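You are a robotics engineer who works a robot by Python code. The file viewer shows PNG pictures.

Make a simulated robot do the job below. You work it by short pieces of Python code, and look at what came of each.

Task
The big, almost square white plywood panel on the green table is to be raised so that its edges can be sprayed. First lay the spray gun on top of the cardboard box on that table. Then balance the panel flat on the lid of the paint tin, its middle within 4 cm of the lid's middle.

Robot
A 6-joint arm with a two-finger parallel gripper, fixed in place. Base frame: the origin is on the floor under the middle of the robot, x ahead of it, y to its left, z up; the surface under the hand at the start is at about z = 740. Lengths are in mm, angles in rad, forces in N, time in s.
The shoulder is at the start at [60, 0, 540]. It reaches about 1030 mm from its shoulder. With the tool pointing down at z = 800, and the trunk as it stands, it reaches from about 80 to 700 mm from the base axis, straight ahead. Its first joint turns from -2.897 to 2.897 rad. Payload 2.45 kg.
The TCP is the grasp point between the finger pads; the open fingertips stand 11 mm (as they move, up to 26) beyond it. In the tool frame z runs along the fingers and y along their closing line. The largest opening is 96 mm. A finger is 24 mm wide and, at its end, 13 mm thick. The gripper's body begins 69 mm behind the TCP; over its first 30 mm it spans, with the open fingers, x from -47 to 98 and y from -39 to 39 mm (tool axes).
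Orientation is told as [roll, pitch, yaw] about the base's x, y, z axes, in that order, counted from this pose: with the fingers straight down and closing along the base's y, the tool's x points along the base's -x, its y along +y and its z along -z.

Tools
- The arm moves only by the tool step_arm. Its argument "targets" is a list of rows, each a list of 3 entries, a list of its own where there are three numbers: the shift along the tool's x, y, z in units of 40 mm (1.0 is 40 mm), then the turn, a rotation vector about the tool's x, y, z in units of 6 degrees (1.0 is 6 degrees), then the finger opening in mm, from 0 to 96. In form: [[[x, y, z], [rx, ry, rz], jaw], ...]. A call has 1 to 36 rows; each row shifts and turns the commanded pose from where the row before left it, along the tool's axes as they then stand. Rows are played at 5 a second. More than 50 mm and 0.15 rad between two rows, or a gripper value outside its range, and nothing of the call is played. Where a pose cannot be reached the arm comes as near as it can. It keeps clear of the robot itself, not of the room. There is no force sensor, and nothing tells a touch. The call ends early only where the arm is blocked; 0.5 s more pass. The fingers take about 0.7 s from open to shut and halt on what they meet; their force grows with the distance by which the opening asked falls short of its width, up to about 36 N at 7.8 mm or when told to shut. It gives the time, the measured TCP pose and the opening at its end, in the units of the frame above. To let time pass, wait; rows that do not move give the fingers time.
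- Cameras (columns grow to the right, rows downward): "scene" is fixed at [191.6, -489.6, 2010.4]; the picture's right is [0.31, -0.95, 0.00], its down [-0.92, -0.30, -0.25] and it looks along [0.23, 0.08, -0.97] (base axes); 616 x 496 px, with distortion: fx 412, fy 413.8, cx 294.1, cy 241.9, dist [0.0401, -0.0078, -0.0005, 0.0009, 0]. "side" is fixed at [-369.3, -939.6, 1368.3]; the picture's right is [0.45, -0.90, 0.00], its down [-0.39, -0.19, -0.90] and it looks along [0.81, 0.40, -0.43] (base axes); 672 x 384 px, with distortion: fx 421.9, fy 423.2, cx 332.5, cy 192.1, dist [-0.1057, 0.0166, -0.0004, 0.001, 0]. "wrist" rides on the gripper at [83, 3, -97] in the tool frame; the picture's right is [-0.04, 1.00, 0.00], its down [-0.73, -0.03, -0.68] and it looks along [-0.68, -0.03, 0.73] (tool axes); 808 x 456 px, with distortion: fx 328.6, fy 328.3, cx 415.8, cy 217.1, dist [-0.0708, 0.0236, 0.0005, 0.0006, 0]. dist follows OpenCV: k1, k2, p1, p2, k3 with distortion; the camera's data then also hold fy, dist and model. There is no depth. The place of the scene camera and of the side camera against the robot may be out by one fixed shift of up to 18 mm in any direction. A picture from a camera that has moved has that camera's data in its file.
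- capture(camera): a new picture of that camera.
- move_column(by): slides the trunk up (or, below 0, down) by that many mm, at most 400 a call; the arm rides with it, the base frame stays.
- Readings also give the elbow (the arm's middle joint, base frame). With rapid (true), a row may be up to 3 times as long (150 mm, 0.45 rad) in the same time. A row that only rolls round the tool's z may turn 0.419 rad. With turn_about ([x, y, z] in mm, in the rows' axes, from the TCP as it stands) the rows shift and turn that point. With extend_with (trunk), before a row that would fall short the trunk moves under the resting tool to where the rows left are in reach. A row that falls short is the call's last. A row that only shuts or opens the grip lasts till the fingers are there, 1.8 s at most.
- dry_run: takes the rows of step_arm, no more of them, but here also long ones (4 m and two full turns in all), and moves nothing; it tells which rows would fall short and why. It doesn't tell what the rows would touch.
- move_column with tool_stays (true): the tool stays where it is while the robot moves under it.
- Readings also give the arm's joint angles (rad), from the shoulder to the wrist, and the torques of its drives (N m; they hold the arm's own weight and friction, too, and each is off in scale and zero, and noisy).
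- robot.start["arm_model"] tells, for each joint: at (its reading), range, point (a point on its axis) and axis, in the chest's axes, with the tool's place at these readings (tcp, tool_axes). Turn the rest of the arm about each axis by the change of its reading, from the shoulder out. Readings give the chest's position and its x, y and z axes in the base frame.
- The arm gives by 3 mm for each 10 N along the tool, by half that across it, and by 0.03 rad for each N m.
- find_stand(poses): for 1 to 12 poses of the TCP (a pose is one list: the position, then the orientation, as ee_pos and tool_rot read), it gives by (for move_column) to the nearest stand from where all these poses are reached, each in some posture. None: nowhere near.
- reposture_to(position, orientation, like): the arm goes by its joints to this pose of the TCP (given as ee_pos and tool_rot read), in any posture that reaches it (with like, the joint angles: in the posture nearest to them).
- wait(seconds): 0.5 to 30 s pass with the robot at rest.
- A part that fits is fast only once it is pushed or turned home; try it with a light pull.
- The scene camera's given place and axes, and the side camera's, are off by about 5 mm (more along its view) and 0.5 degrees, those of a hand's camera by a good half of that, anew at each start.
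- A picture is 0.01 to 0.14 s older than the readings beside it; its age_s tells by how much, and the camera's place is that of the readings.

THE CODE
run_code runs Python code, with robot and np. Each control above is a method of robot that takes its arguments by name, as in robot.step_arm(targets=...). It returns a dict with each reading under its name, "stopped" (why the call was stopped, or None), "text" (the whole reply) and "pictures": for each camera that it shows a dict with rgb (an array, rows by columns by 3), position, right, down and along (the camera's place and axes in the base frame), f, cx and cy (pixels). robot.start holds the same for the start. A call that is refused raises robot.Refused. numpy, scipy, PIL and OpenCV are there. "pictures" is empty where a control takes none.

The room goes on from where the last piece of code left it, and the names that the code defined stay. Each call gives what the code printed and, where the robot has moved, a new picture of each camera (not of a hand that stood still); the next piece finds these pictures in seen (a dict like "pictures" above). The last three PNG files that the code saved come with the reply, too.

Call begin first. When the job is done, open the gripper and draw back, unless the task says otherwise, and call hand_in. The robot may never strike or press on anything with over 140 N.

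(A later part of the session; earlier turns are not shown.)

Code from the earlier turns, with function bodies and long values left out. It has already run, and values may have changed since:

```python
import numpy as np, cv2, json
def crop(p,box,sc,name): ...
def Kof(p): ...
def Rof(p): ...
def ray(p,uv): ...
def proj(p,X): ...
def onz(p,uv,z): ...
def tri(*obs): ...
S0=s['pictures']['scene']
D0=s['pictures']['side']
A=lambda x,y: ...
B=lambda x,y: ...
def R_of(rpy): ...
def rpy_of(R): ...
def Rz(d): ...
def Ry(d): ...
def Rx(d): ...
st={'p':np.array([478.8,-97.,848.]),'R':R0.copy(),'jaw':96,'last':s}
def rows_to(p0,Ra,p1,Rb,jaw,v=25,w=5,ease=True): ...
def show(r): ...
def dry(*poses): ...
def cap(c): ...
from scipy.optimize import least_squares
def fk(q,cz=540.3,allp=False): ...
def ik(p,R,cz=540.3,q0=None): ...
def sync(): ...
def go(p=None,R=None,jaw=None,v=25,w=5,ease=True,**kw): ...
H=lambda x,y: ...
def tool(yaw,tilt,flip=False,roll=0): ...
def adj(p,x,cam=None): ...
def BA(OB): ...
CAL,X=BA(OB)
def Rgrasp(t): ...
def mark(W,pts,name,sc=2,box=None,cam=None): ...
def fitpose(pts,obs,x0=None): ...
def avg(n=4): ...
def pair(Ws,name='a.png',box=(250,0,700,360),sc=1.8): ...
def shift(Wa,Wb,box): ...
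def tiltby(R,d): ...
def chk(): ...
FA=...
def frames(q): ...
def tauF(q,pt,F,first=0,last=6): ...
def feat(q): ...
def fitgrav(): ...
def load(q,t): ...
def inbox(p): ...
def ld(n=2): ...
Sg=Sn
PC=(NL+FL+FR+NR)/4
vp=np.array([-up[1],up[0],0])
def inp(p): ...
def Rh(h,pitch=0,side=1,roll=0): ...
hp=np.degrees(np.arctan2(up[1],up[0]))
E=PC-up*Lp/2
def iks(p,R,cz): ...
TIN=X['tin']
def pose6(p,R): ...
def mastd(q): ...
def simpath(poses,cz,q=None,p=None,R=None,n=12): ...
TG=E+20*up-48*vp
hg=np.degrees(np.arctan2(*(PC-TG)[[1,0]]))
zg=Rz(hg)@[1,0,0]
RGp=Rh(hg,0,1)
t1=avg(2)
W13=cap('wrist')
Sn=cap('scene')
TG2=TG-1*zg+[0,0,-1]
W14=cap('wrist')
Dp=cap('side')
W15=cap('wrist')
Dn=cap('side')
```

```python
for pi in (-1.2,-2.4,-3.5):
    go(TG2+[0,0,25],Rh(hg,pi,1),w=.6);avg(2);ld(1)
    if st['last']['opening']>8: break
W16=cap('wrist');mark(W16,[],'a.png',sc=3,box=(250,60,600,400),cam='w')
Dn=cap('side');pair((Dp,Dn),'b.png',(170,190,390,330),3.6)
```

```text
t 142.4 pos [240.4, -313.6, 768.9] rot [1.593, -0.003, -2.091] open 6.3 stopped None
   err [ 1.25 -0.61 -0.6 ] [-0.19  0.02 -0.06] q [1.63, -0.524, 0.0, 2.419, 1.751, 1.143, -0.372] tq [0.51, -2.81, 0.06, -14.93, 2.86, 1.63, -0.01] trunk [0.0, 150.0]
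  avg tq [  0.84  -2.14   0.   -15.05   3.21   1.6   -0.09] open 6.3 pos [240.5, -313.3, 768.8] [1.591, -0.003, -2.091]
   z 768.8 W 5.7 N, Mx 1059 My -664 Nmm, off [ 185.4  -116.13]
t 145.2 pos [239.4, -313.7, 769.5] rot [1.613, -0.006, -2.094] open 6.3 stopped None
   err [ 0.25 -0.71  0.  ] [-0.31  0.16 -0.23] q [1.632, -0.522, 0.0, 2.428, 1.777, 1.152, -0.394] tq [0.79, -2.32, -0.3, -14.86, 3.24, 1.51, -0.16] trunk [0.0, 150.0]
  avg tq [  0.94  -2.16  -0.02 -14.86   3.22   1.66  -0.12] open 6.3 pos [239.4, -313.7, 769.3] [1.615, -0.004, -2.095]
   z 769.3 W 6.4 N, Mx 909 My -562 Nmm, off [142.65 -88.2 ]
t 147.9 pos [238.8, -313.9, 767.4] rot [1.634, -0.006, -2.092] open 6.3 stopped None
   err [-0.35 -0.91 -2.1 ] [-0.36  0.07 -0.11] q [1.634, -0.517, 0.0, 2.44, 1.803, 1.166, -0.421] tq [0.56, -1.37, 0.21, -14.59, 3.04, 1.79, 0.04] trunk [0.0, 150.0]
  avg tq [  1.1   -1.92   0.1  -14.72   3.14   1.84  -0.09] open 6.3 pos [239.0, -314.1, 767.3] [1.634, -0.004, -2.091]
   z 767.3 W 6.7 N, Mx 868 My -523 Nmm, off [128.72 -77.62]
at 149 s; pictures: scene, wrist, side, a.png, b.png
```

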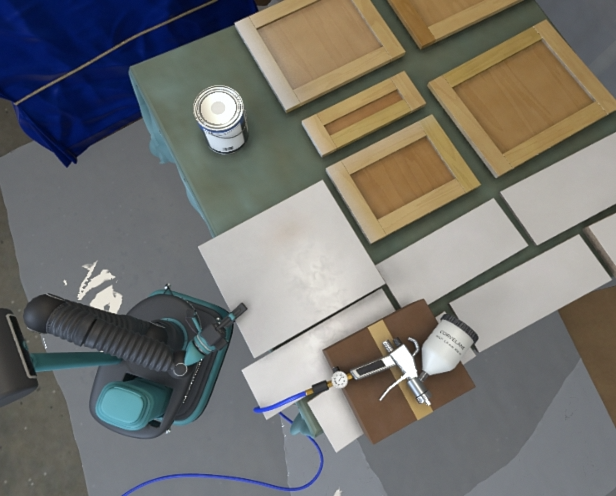

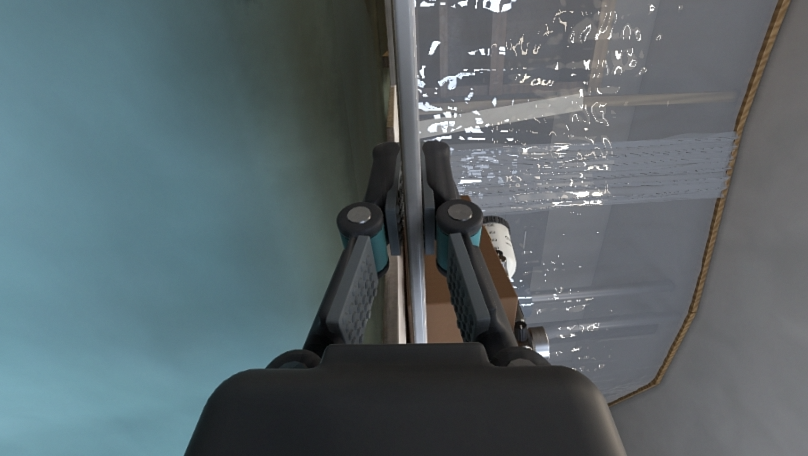

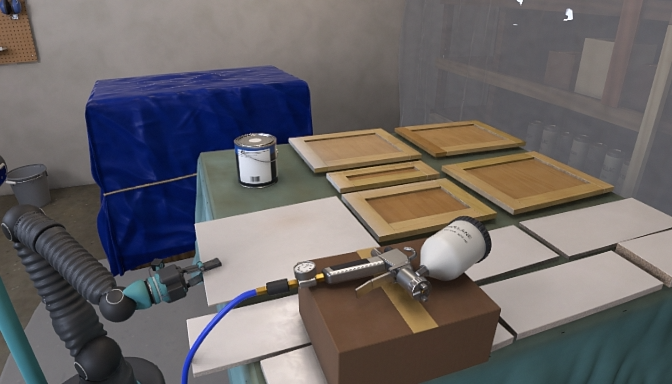

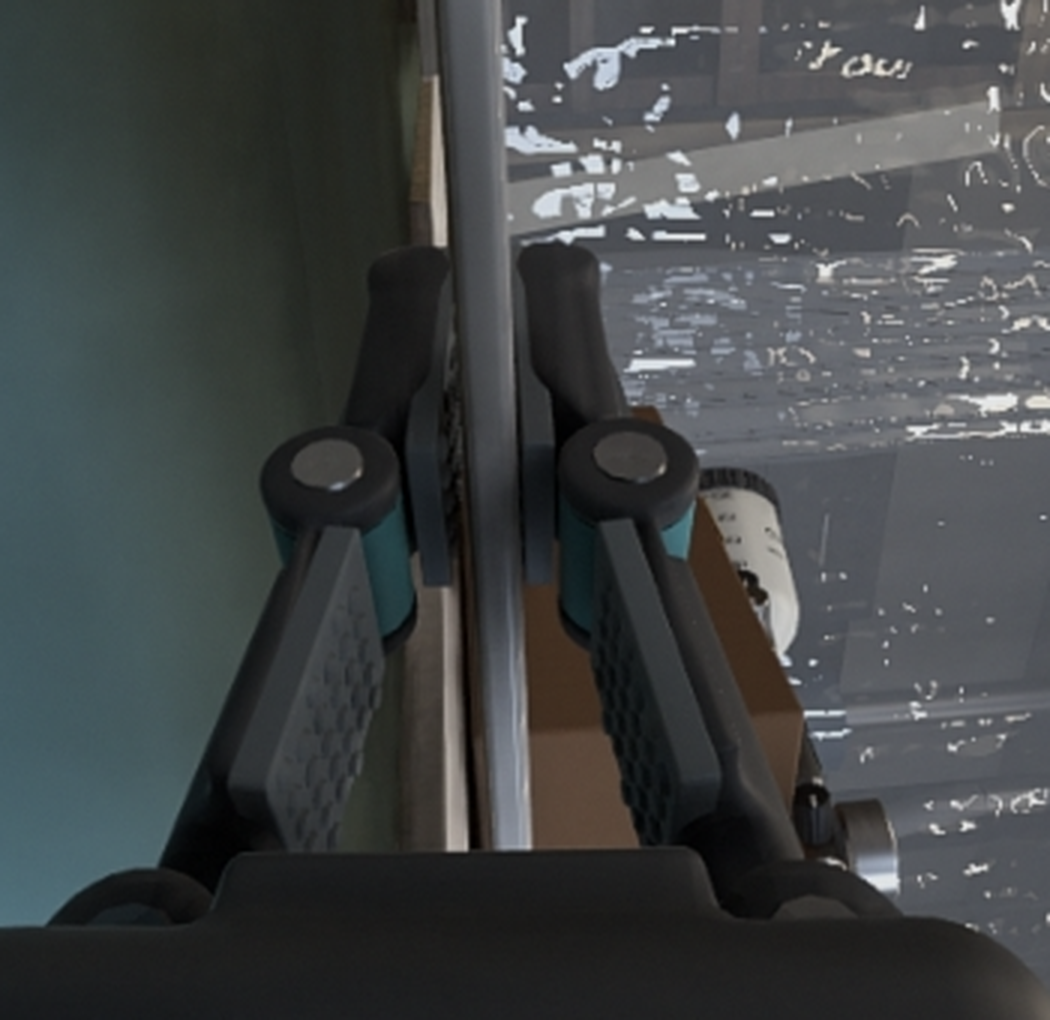

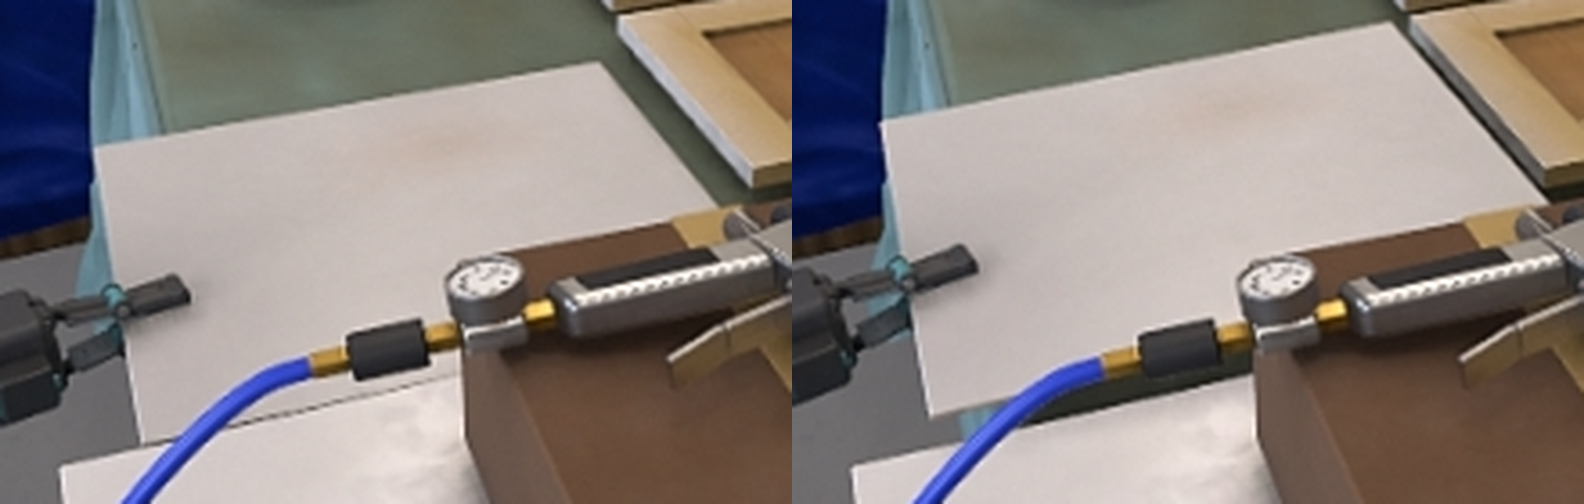

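```python
PIT=-2.5
Ld=np.linalg.norm((PC-TG2)[:2]);hf=10;TF=TIN-Ld*(Rz(hf)@[1,0,0]);print(Ld,TF)
WP=[(TG2+[0,0,110],Rh(hg,PIT,1)),(TG2+[0,0,200],Rh(hg,PIT,1)),(np.array([380,-400,945.]),Rh(-22,PIT,1)),(np.array([510,-290,945.]),Rh(-6,PIT,1)),(np.array([TF[0],TF[1],945.]),Rh(hf,PIT,1))]
simpath(WP+[(TF,Rh(hf,PIT,1))],465.3)
r=dry(*WP,(TF-[0,0,10],Rh(hf,PIT,1)),(TF-90*(Rz(hf)@[1,0,0]),Rh(hf,0,1)))
if 'every row' in r['text']:
    go(*WP[0],v=6,w=.5);go(*WP[1],v=6);ld(1)
```

```text
206.10594436458047 [ 580.08 -105.    891.12]
[ 239.15 -312.99  854.5 ] [ 1.64 -0.55  0.    2.22  1.66  1.13 -0.13] margin 0.15 maxdq 0.05 err 0.0 min|q6| 1.13 mast 139
[ 239.15 -312.99  944.5 ] [ 1.64 -0.52  0.    1.97  1.56  1.12  0.12] margin 0.37 maxdq 0.02 err 0.0 min|q6| 1.12 mast 140
[ 380. -400.  945.] [ 1.22 -0.21  0.    1.74  1.6   0.84  0.01] margin 0.61 maxdq 0.05 err 0.0 min|q6| 0.84 mast 123
[ 510. -290.  945.] [ 0.86 -0.17  0.    1.71  1.6   0.75  0.  ] margin 0.82 maxdq 0.03 err 0.0 min|q6| 0.75 mast 181
[ 580.08 -105.    945.  ] [ 0.44 -0.21  0.    1.74  1.59  0.62  0.  ] margin 0.82 maxdq 0.04 err 0.0 min|q6| 0.62 mast 182
[ 580.08 -105.    891.12] [ 0.44 -0.22  0.    1.89  1.78  0.63 -0.23] margin 0.67 maxdq 0.02 err 0.0 min|q6| 0.62 mast 185
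would fall short: row 7 (row 7: the arm would meet the robot's body; short by 16.0 mm and 0.0 rad; no clear posture reaches the last pose from here; it does with the tool turned by [-0.052, 0.262, 0.0] rad about the base axes; with extend_with the robot looks for a place from which the rows are in reach)
at 149 s; pictures: scene, wrist, side
```

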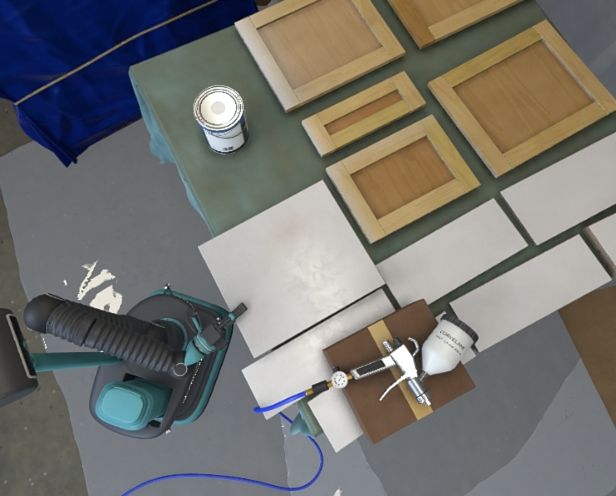

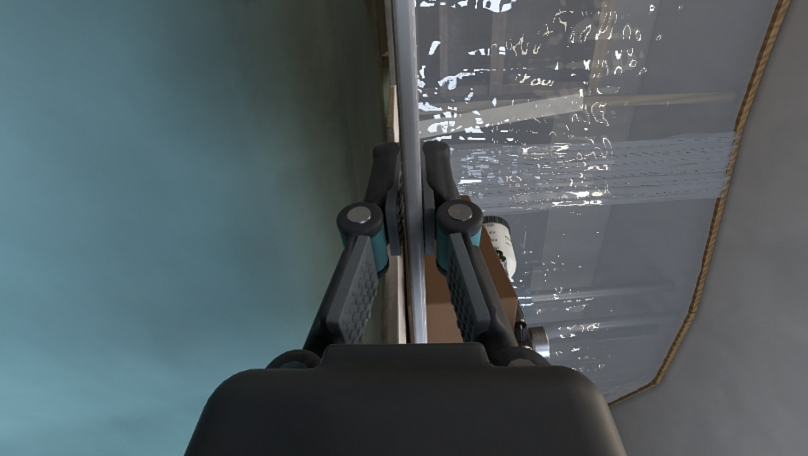

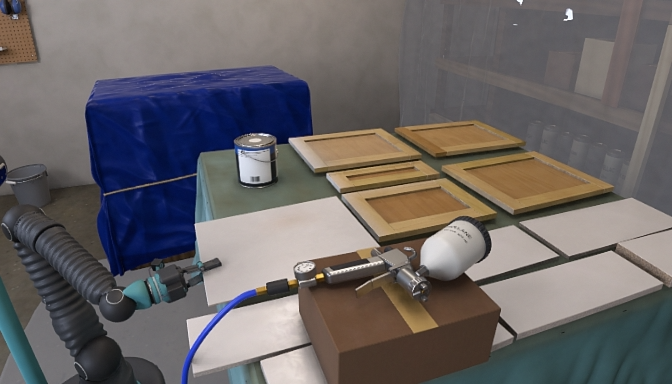

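```python
hf=22;zf=Rz(hf)@[1,0,0];TF=TIN-Ld*zf;print(TF)
WP=[(TG2+[0,0,110],Rh(hg,PIT,1)),(TG2+[0,0,200],Rh(hg,PIT,1)),(np.array([305,-385,945.]),Rh(-25,PIT,1)),(np.array([450,-370,945.]),Rh(-10,PIT,1)),(np.array([540,-260,945.]),Rh(6,PIT,1)),(np.array([TF[0],TF[1],945.]),Rh(hf,PIT,1))]
simpath(WP+[(TF,Rh(hf,PIT,1)),(TF-110*zf,Rh(hf,0,1))],465.3)
r=dry(*WP,(TF-[0,0,10],Rh(hf,PIT,1)),(TF-110*zf,Rh(hf,0,1)))
if 'every row' in r['text']:
    go(*WP[0],v=6,w=.5);go(*WP[1],v=6);ld(1)
```

```text
[ 591.96 -146.42  891.12]
[ 239.15 -312.99  854.5 ] [ 1.64 -0.55  0.    2.22  1.66  1.13 -0.13] margin 0.15 maxdq 0.05 err 0.0 min|q6| 1.13 mast 139
[ 239.15 -312.99  944.5 ] [ 1.64 -0.52  0.    1.97  1.56  1.12  0.12] margin 0.37 maxdq 0.02 err 0.0 min|q6| 1.12 mast 140
[ 305. -385.  945.] [ 1.42 -0.31  0.    1.82  1.59  0.98  0.04] margin 0.61 maxdq 0.02 err 0.0 min|q6| 0.98 mast 131
[ 450. -370.  945.] [ 1.09 -0.12  0.    1.66  1.6   0.92  0.01] margin 0.75 maxdq 0.03 err 0.0 min|q6| 0.92 mast 156
[ 540. -260.  945.] [ 0.83 -0.09  0.    1.63  1.6   0.93  0.01] margin 0.90 maxdq 0.02 err 0.0 min|q6| 0.92 mast 217
[ 591.96 -146.42  945.  ] [ 0.61 -0.06  0.    1.6   1.6   0.99  0.01] margin 0.93 maxdq 0.02 err 0.0 min|q6| 0.94 mast 228
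[ 591.96 -146.42  891.12] [ 0.61 -0.07  0.    1.75  1.69  1.   -0.16] margin 0.82 maxdq 0.01 err 0.0 min|q6| 0.99 mast 228
[ 489.97 -187.63  891.12] [ 0.88 -0.18  0.    1.83  1.6   1.26 -0.08] margin 0.73 maxdq 0.02 err 0.0 min|q6| 1.02 mast 193
every row is in reach
t 153.7 pos [240.8, -314.0, 854.8] rot [1.619, -0.006, -2.093] open 6.3 stopped None
   err [ 1.65 -1.01  0.3 ] [-0.43 -0.06 -0.17] q [1.628, -0.548, 0.0, 2.224, 1.679, 1.117, -0.147] tq [0.76, -0.97, 0.09, -15.11, 3.52, 0.55, -0.16] trunk [0.0, 150.0]
t 157.4 pos [241.2, -312.3, 945.2] rot [1.619, -0.006, -2.095] open 6.3 stopped None
   err [2.05 0.69 0.7 ] [-0.43 -0.06 -0.29] q [1.625, -0.524, 0.0, 1.974, 1.566, 1.1, 0.106] tq [1.59, -1.13, -0.04, -14.6, 3.47, -0.5, -0.14] trunk [0.0, 150.0]
   z 945.0 W 5.8 N, Mx 978 My -630 Nmm, off [ 167.37 -107.92]
at 158 s; pictures: scene, wrist, side
```

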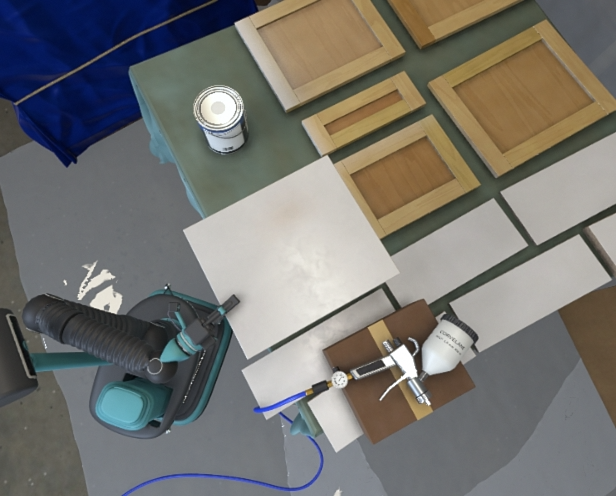

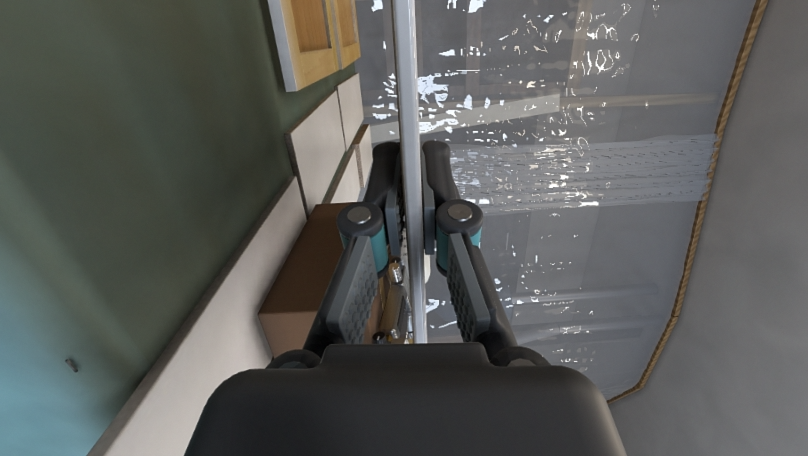

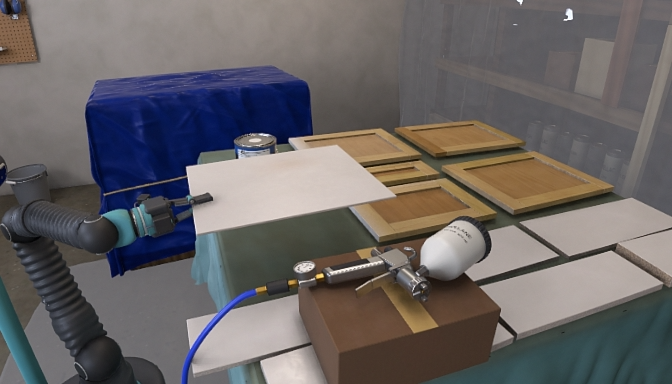

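```python
Wp=seen['wrist'];Sn=seen['scene'];Dn=seen['side']
LW=np.array([[-219.5,186.7],[219.5,186.7],[219.5,-186.7],[-219.5,-186.7]])
def corners(c,yaw,pit,rol): return c+np.c_[LW,np.zeros(4)]@(Rz(yaw)@Ry(pit)@Rx(rol)).T
def fitpanel(S,D,x0,rng=5,excl=None):
    x=np.array(x0,float);cams=[(adj(S,CAL,'s'),S),(adj(D,CAL,'d'),D)]
    from scipy.ndimage import map_coordinates,gaussian_filter
    for it in range(3):
        obs=[];C=corners(x[:3],*x[3:])
        for ci,(c,im) in enumerate(cams):
            g=gaussian_filter(im['rgb'].min(2).astype(float),.6);ctr=proj(c,x[:3])[0]
            for k in range(4):
                for t in np.linspace(.05,.95,25):
                    a,b=proj(c,[C[k]+(C[(k+1)%4]-C[k])*t,C[k]+(C[(k+1)%4]-C[k])*(t+.01)]);nn=np.array([b[1]-a[1],a[0]-b[0]]);nn/=np.linalg.norm(nn)
                    if nn@(a-ctr)<0: nn=-nn
                    ss=np.arange(-rng,rng+.01,.25);pr=map_coordinates(g,(a[None]+ss[:,None]*nn).T[::-1],order=1);dd=-np.gradient(pr,.25);i=dd.argmax()
                    if dd[i]>18 and pr[0]>140 and 0<i<len(ss)-1: obs.append((ci,k,t,a+ss[i]*nn,nn))
        def f(x):
            C=corners(x[:3],*x[3:]);return np.array([(proj(cams[ci][0],C[k]+(C[(k+1)%4]-C[k])*t)[0]-uv)@nn for ci,k,t,uv,nn in obs])
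        r=least_squares(f,x,loss='cauchy',f_scale=.5);x=r.x;rng=max(2.5,rng-1)
    print('panel c',x[:3],'yaw,pitch,roll',x[3:],'n',len(obs),'med res',np.median(np.abs(r.fun)).round(2));return x
x_init=fitpanel(S0,D0,[*PC,hp,0,0])
xp=fitpanel(Sn,Dn,[PC[0],PC[1],950,hp,0,0],6)
rl=st['last'];print('centre from TCP in heading frame',Rz(-hg)@(xp[:3]-rl['ee_pos']))
mark(Sn,corners(xp[:3],*xp[3:]),'a.png',4,(160,140,420,380),'s');mark(Dn,corners(xp[:3],*xp[3:]),'b.png',4,(160,120,420,260),'d')
go(*WP[2],v=7,w=1);go(*WP[3],v=7,w=1);ld(1)
```

```text
panel c [ 417.72 -413.38  743.78] yaw,pitch,roll [-43.23  -0.11  -0.13] n 154 med res 0.25
panel c [ 418.32 -414.69  949.27] yaw,pitch,roll [-43.21  -1.19   0.32] n 185 med res 0.25
centre from TCP in heading frame [204.57  -0.79   4.27]
t 161.6 pos [306.6, -384.5, 945.3] rot [1.617, -0.002, -2.011] open 6.3 stopped None
   err [1.6 0.5 0.3] [-0.17 -0.08 -0.22] q [1.415, -0.307, 0.0, 1.831, 1.595, 0.974, 0.024] tq [0.89, -7.71, -0.25, -15.54, 3.28, 0.02, -0.14] trunk [0.0, 150.0]
t 166.7 pos [451.4, -368.9, 945.8] rot [1.617, -0.004, -1.747] open 6.3 stopped None
   err [1.4 1.1 0.8] [-0.25 -0.11 -0.1 ] q [1.089, -0.12, 0.0, 1.667, 1.609, 0.913, -0.009] tq [1.65, -13.33, 0.16, -15.89, 3.04, -0.08, -0.13] trunk [0.0, 150.0]
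   z 945.7 W 5.8 N, Mx 1085 My -222 Nmm, off [187.13 -38.29]
at 167 s; pictures: scene, wrist, side, a.png, b.png
```

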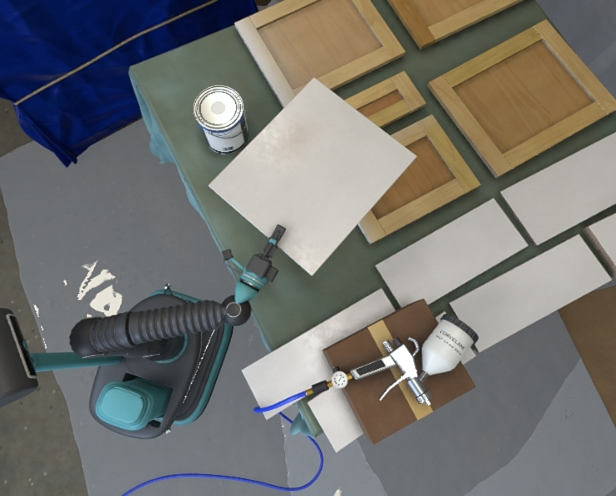

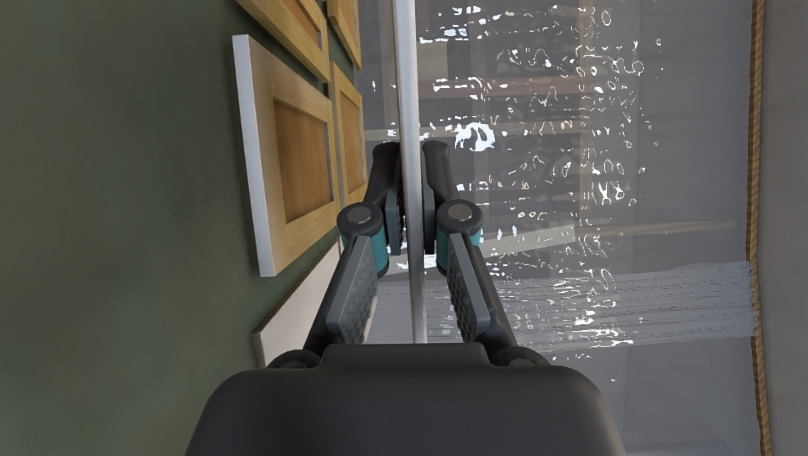

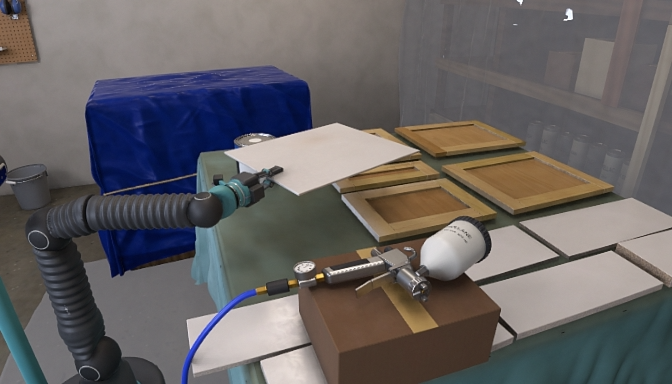

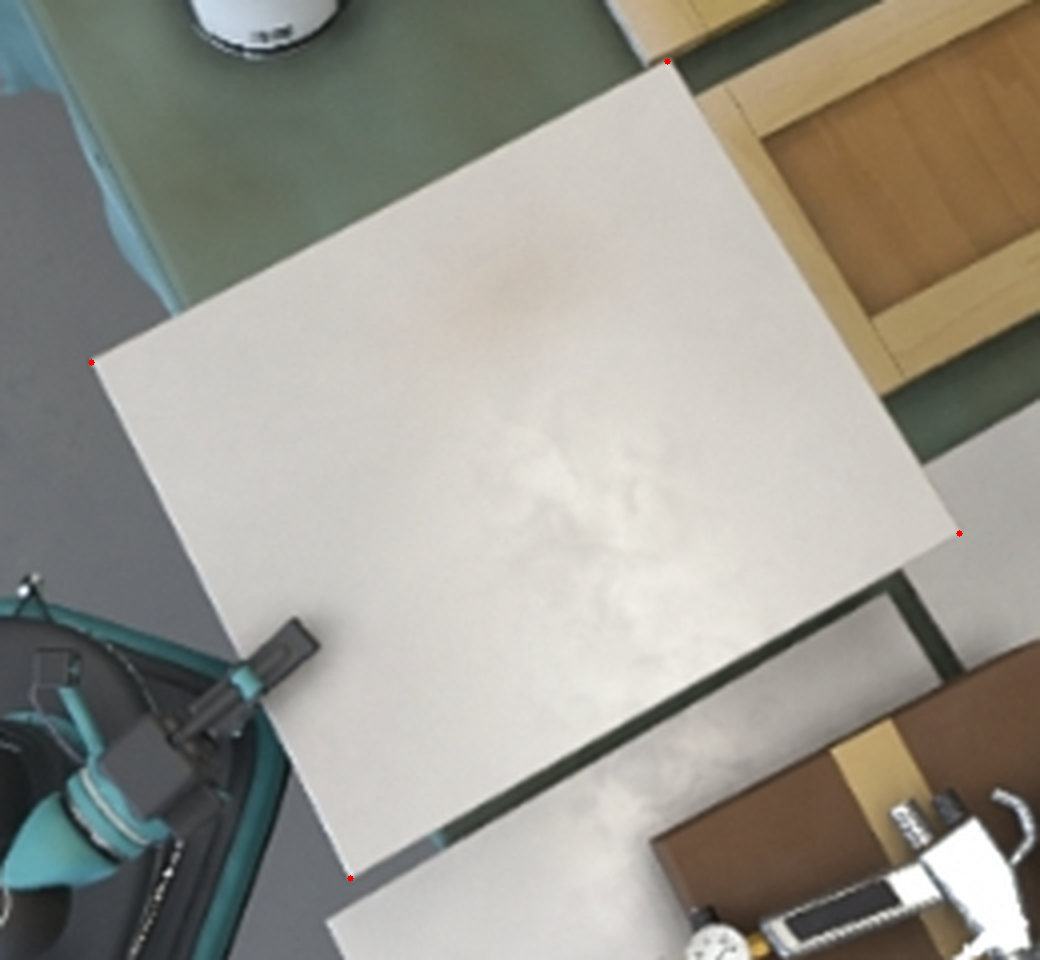

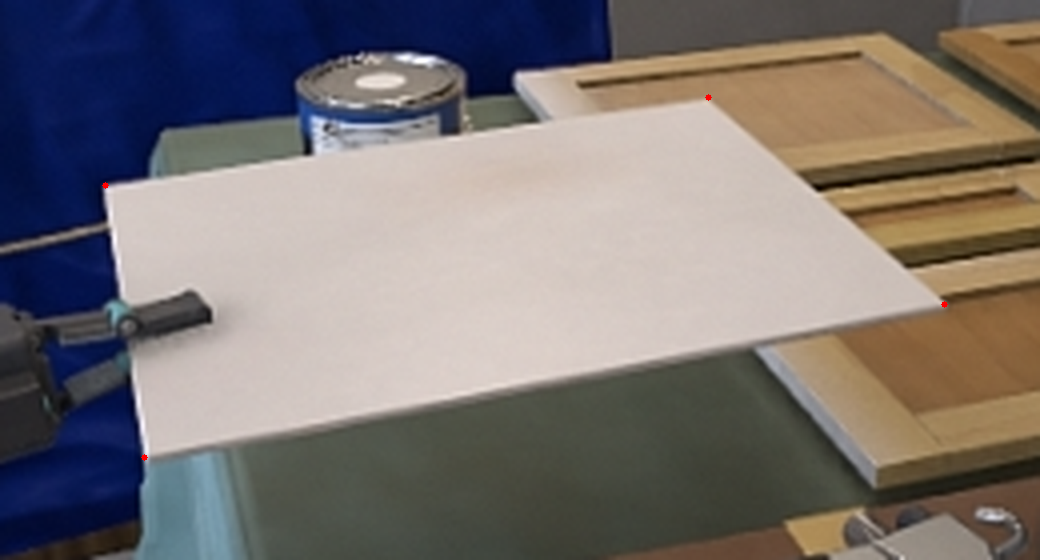

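```python
TINf,e=tri((adj(S0,CAL),(217.9,107.4)),(adj(D0,CAL),(254.7,139.7)));print('tin by fixed cams',TINf,e)
TF=TIN-204.6*zf
go(*WP[4],v=7,w=1);go([TF[0],TF[1],940],Rh(hf,-1.8,1),v=7,w=1);ld(1)
Sn=cap('scene');Dn=cap('side')
xp=fitpanel(Sn,Dn,[TIN[0],TIN[1],943,hf-13.5,-.5,0],5)
rl=st['last'];print('centre from TCP in heading frame',Rz(-hf)@(xp[:3]-rl['ee_pos']))
mark(Sn,list(corners(xp[:3],*xp[3:]))+[xp[:3]],'a.png',4,(100,0,350,230),'s');mark(Dn,corners(xp[:3],*xp[3:]),'b.png',4,(130,90,400,220),'d')
```

```text
tin by fixed cams [782.55 -68.81 892.15] [1.24 1.24]
t 172.3 pos [542.4, -259.0, 942.6] rot [1.611, -0.009, -1.464] open 6.3 stopped None
   err [ 2.4  1.  -2.4] [-0.53  0.14  0.12] q [0.824, -0.091, 0.0, 1.641, 1.604, 0.929, -0.01] tq [0.85, -15.03, -0.08, -15.96, 2.99, -0.17, -0.07] trunk [0.0, 150.0]
t 176.9 pos [594.2, -145.0, 938.2] rot [1.597, -0.01, -1.188] open 6.3 stopped None
   err [ 0.85  0.86 -1.8 ] [-0.64  0.06 -0.07] q [0.609, -0.056, 0.0, 1.607, 1.59, 0.991, -0.005] tq [0.59, -15.52, 0.1, -15.06, 3.18, -0.22, -0.08] trunk [0.0, 150.0]
   z 938.0 W 5.6 N, Mx 1084 My 416 Nmm, off [193.46  74.2 ]
panel c [783.85 -69.77 937.85] yaw,pitch,roll [ 8.46 -0.32 -0.36] n 191 med res 0.25
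centre from TCP in heading frame [204.05  -1.2   -0.15]
at 177 s; pictures: scene, wrist, side, a.png, b.png
```

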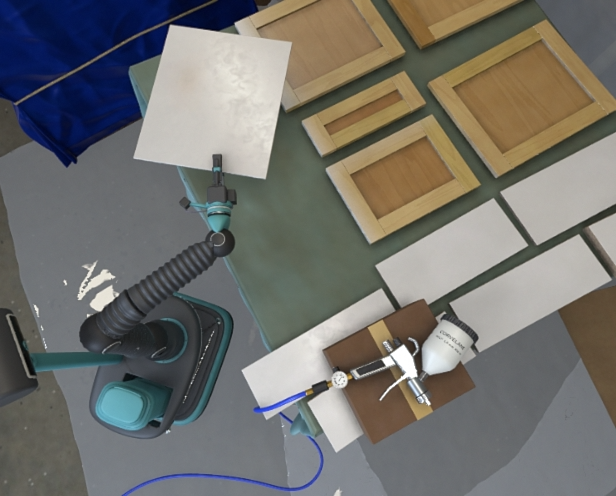

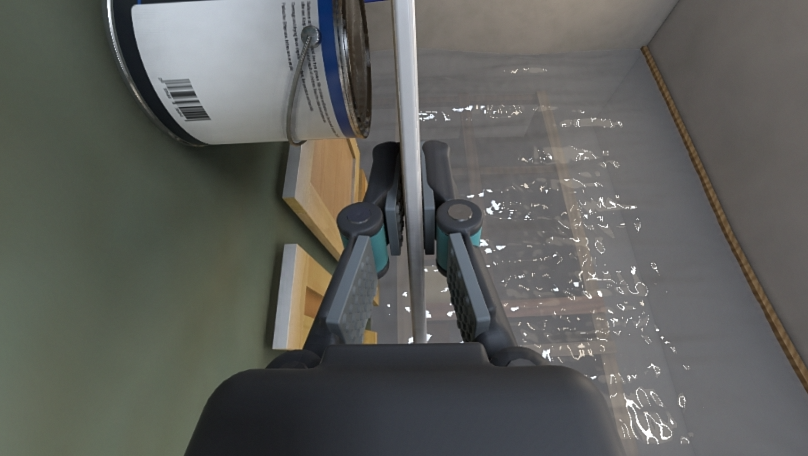

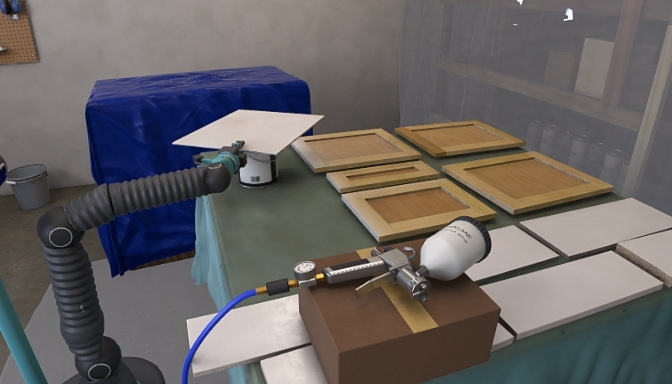

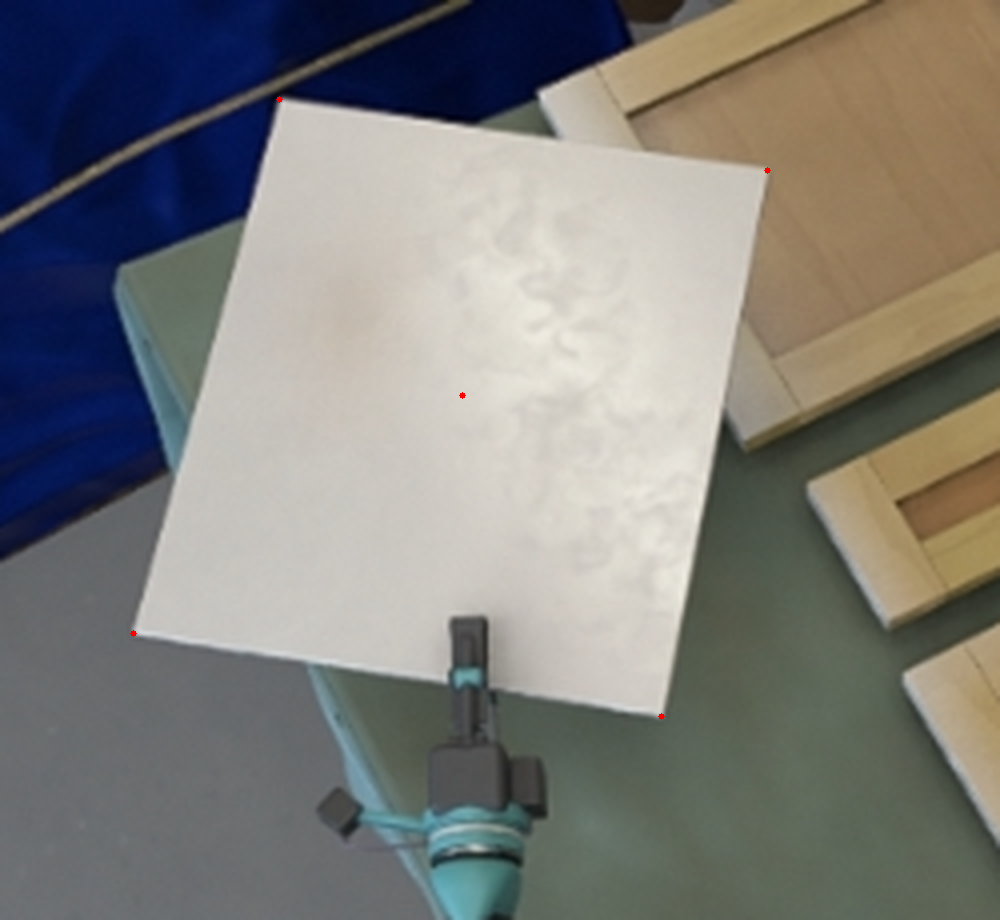

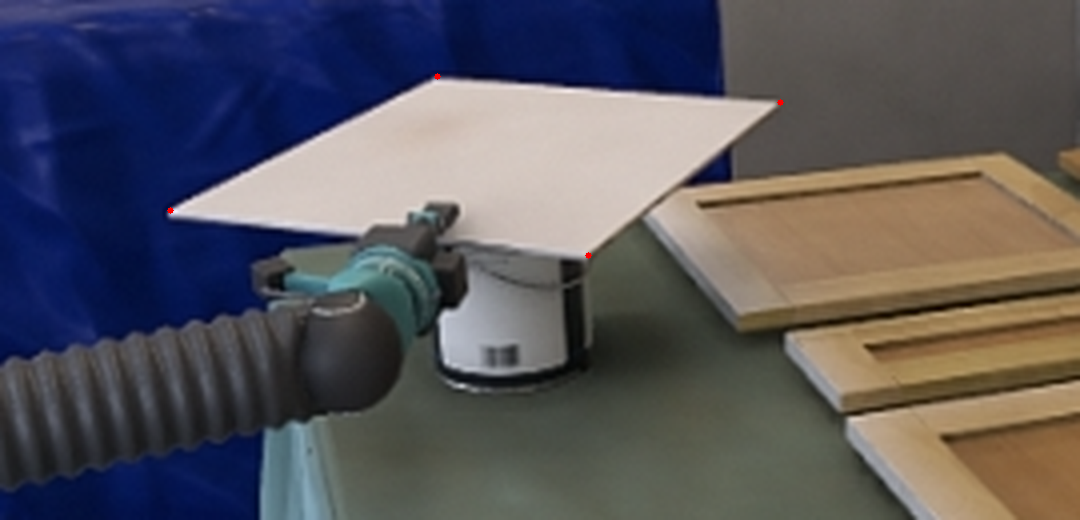

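```python
XY=np.array([TF[0]-1,TF[1]+.5])
go([*XY,912],v=5);w0=ld()
for z in (907,904,901,898,895,892):
    go([*XY,z],v=3);w=ld()
    if w<w0-1.8: break
W17=cap('wrist');mark(W17,[],'a.png',sc=4,box=(280,0,520,260),cam='w')
```

```text
t 179.4 pos [593.3, -145.4, 909.8] rot [1.596, -0.002, -1.192] open 6.3 stopped None
   err [ 0.95 -0.04 -2.2 ] [-0.24  0.29 -0.3 ] q [0.607, -0.065, 0.0, 1.689, 1.637, 0.99, -0.086] tq [1.15, -14.95, 0.09, -15.18, 3.28, 0.44, -0.07] trunk [0.0, 150.0]
   z 909.5 W 6.3 N, Mx 958 My 363 Nmm, off [151.2   57.27]
t 181.6 pos [593.3, -145.2, 905.3] rot [1.596, -0.002, -1.19] open 6.3 stopped None
   err [ 0.95  0.16 -1.7 ] [-0.24  0.29 -0.18] q [0.606, -0.065, 0.0, 1.702, 1.646, 0.99, -0.101] tq [1.2, -15.33, -0.09, -15.49, 3.28, 0.31, -0.12] trunk [0.0, 150.0]
   z 905.2 W 5.8 N, Mx 1090 My 388 Nmm, off [186.89  66.54]
t 183.3 pos [595.5, -145.4, 901.3] rot [1.596, -0.002, -1.192] open 6.3 stopped None
   err [ 3.15 -0.04 -2.7 ] [-0.24  0.29 -0.3 ] q [0.606, -0.065, 0.0, 1.712, 1.653, 0.99, -0.112] tq [0.34, -15.71, -0.31, -15.38, 3.09, 0.47, -0.08] trunk [0.0, 150.0]
   z 901.1 W 5.7 N, Mx 1050 My 382 Nmm, off [184.21  66.96]
t 184.8 pos [593.9, -145.8, 900.4] rot [1.604, -0.004, -1.19] open 6.3 stopped None
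   err [ 1.55 -0.44 -0.6 ] [-0.17 -0.18 -0.18] q [0.607, -0.066, 0.0, 1.723, 1.669, 0.993, -0.129] tq [0.71, -14.76, -0.27, -14.75, 2.72, 0.44, -0.16] trunk [0.0, 150.0]
   z 900.3 W 4.0 N, Mx 863 My 236 Nmm, off [215.78  59.03]
at 186 s; pictures: scene, wrist, side, a.png
```

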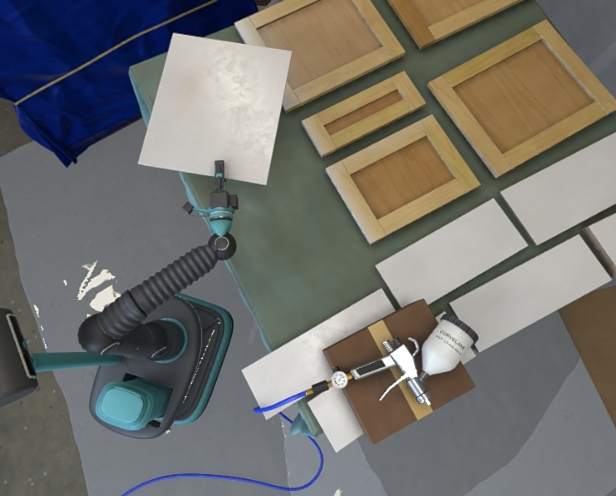

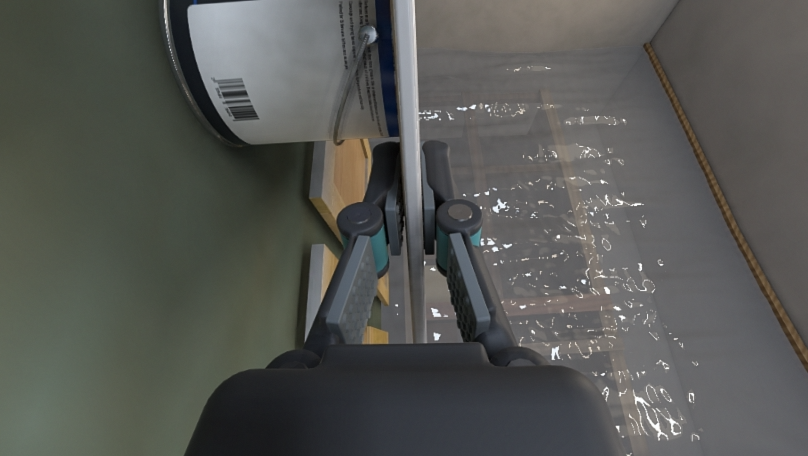

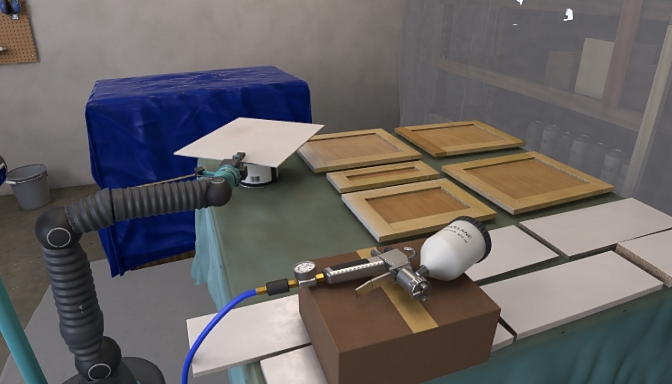

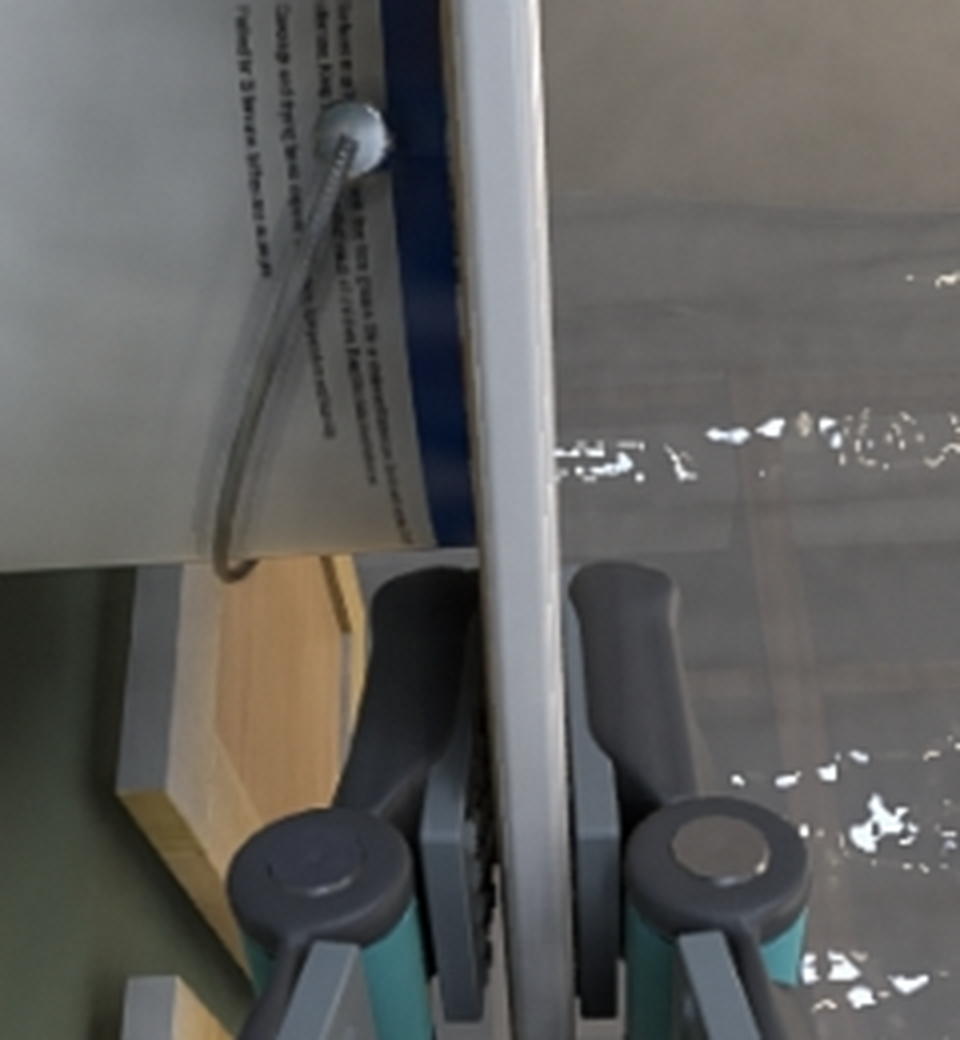

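```python
go([*XY,901],Rh(hf,-.9,1),w=.5);ld()
go([*XY,901],Rh(hf,-.1,1),w=.5);ld()
Sn=cap('scene');Dn=cap('side')
xp=fitpanel(Sn,Dn,[TIN[0],TIN[1],901,hf-13.5,0,0],4)
```

```text
t 186.6 pos [593.9, -145.8, 900.4] rot [1.603, -0.002, -1.191] open 6.2 stopped None
   err [ 1.55 -0.44 -0.6 ] [ 0.25 -0.92 -0.24] q [0.607, -0.066, 0.0, 1.721, 1.665, 0.993, -0.124] tq [0.82, -12.97, -0.17, -13.18, 1.87, 0.24, -0.13] trunk [0.0, 150.0]
   z 900.4 W 1.3 N, Mx 656 My 188 Nmm, off [516.35 148.24]
t 188.5 pos [593.1, -145.5, 900.9] rot [1.597, -0.003, -1.191] open 6.2 stopped None
   err [ 0.75 -0.14 -0.1 ] [ 0.36 -1.36 -0.24] q [0.607, -0.065, 0.0, 1.714, 1.651, 0.991, -0.112] tq [1.19, -12.56, -0.21, -12.98, 1.32, 0.12, -0.3] trunk [0.0, 150.0]
   z 901.0 W 1.3 N, Mx 358 My -124 Nmm, off [279.48 -96.96]
panel c [783.2  -69.32 900.98] yaw,pitch,roll [ 8.46 -0.35  0.27] n 190 med res 0.25
at 190 s; pictures: scene, wrist, side
```

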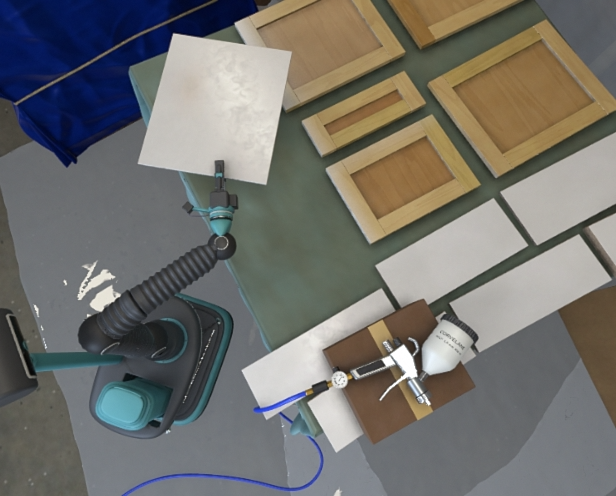

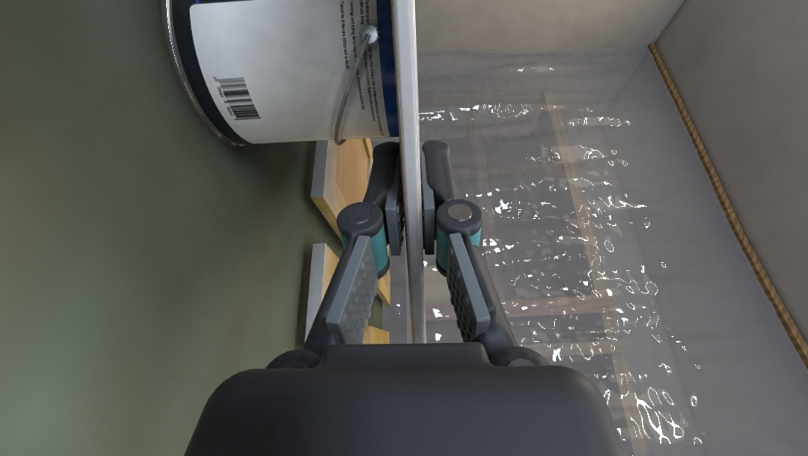

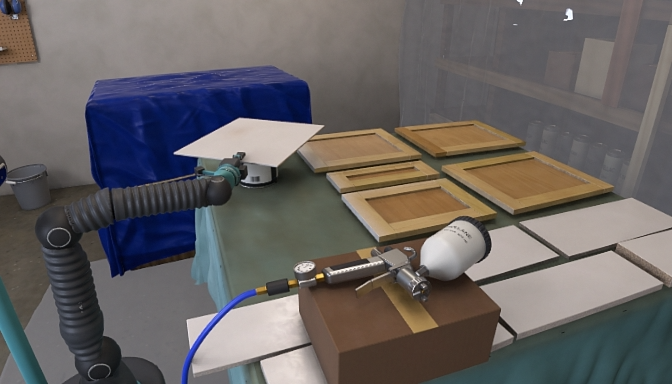

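```python
go(jaw=46);robot.wait(seconds=1.5);ld(1)
Sn=cap('scene');Dn=cap('side')
xp=fitpanel(Sn,Dn,xp,4)
dry((st['p']-110*zf,st['R']))
```

```text
t 191.0 pos [593.0, -146.2, 898.9] rot [1.566, -0.008, -1.19] open 45.8 stopped None
   err [ 0.65 -0.84 -2.1 ] [-0.57  0.18 -0.18] q [0.607, -0.065, 0.0, 1.703, 1.611, 0.988, -0.087] tq [0.82, -11.93, 0.06, -11.8, 1.24, 0.09, -0.15] trunk [0.0, 150.0]
   z 899.0 W 0.5 N, Mx -117 My -67 Nmm, off [-219.82 -126.  ]
panel c [783.06 -69.26 900.96] yaw,pitch,roll [ 8.39 -0.37  0.28] n 188 med res 0.25
every row is in reach
at 193 s; pictures: scene, wrist, side
```

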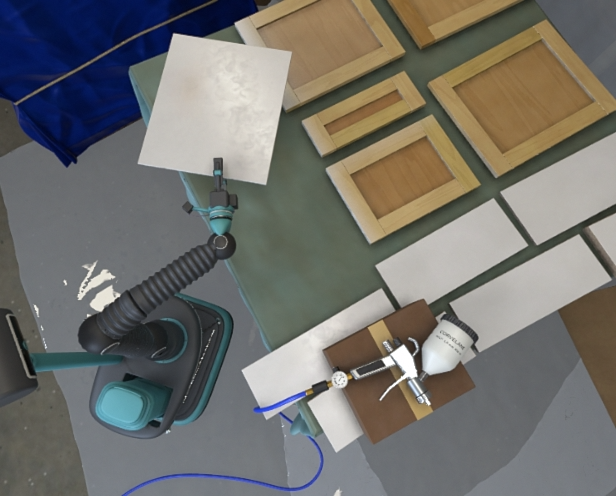

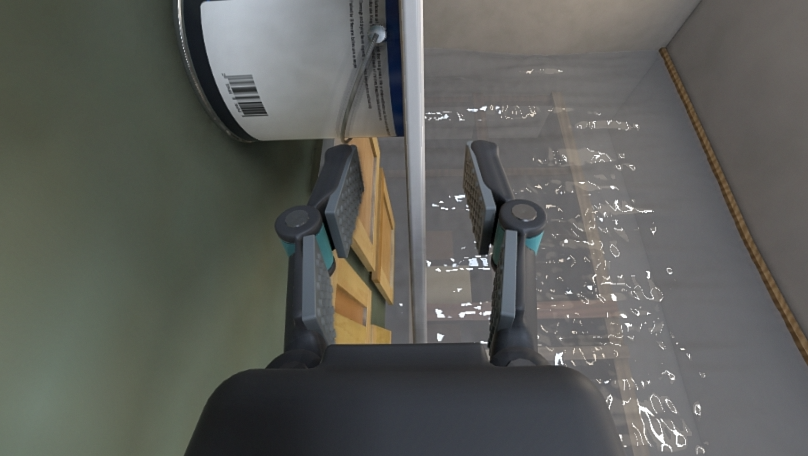

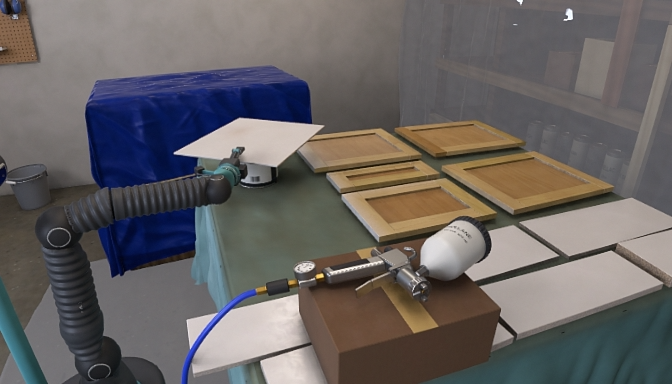

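```python
go(st['p']-110*zf,v=12)
a=(np.array([430,-300,1000.]),Rh(10,20,1))
r=dry(a)
if 'every row' in r['text']: go(*a,jaw=96,v=20)
else: go(jaw=96)
robot.wait(seconds=5)
Sn=cap('scene');Dn=cap('side')
xp=fitpanel(Sn,Dn,xp,4);print('off lid middle, mm',np.linalg.norm(xp[:2]-TINf[:2]))
for nm,b in (('gun',(350,315,480,410)),): print(nm,shift(Sg,Sn,b))
for nm,b in (('box corner',(355,420,400,450)),('strip',(238,360,262,400)),('small',(318,430,355,455)),('door',(340,170,470,245)),('p2',(380,230,520,290))): print(nm,shift(S0,Sn,b))
print('tin',shift(D0,Dn,(238,172,280,192)))
pair((S0,Sn),'a.png',(0,0,616,496),1.3);crop(Dn,(150,90,520,384),3.3,'b.png')
```

```text
t 195.9 pos [491.3, -185.7, 898.5] rot [1.566, -0.009, -1.19] open 45.8 stopped None
   err [ 0.94  0.86 -2.5 ] [-0.62  0.16 -0.18] q [0.871, -0.182, 0.0, 1.815, 1.588, 1.251, -0.075] tq [0.54, -8.01, 0.25, -11.99, 1.31, 0.0, -0.15] trunk [0.0, 150.0]
every row is in reach
t 198.6 pos [431.6, -299.1, 999.0] rot [1.216, -0.006, -1.4] open 96.0 stopped None
   err [ 1.6  0.9 -1. ] [-0.4   0.26 -0.22] q [1.11, -0.002, 0.0, 1.154, 1.127, 1.466, 0.489] tq [1.42, -10.85, 0.11, -10.05, 1.22, -0.75, -0.11] trunk [0.0, 150.0]
panel c [783.25 -69.05 900.53] yaw,pitch,roll [ 8.35 -0.46  0.24] n 165 med res 0.24
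off lid middle, mm 0.7339523485331257
gun (0, 0, 1.0)
box corner (0, 0, 1.0)
strip (0, 0, 0.99)
small (0, 0, 0.99)
door (0, 0, 0.92)
p2 (0, 0, 1.0)
tin (0, 0, 0.81)
at 204 s; pictures: scene, wrist, side, a.png, b.png
```

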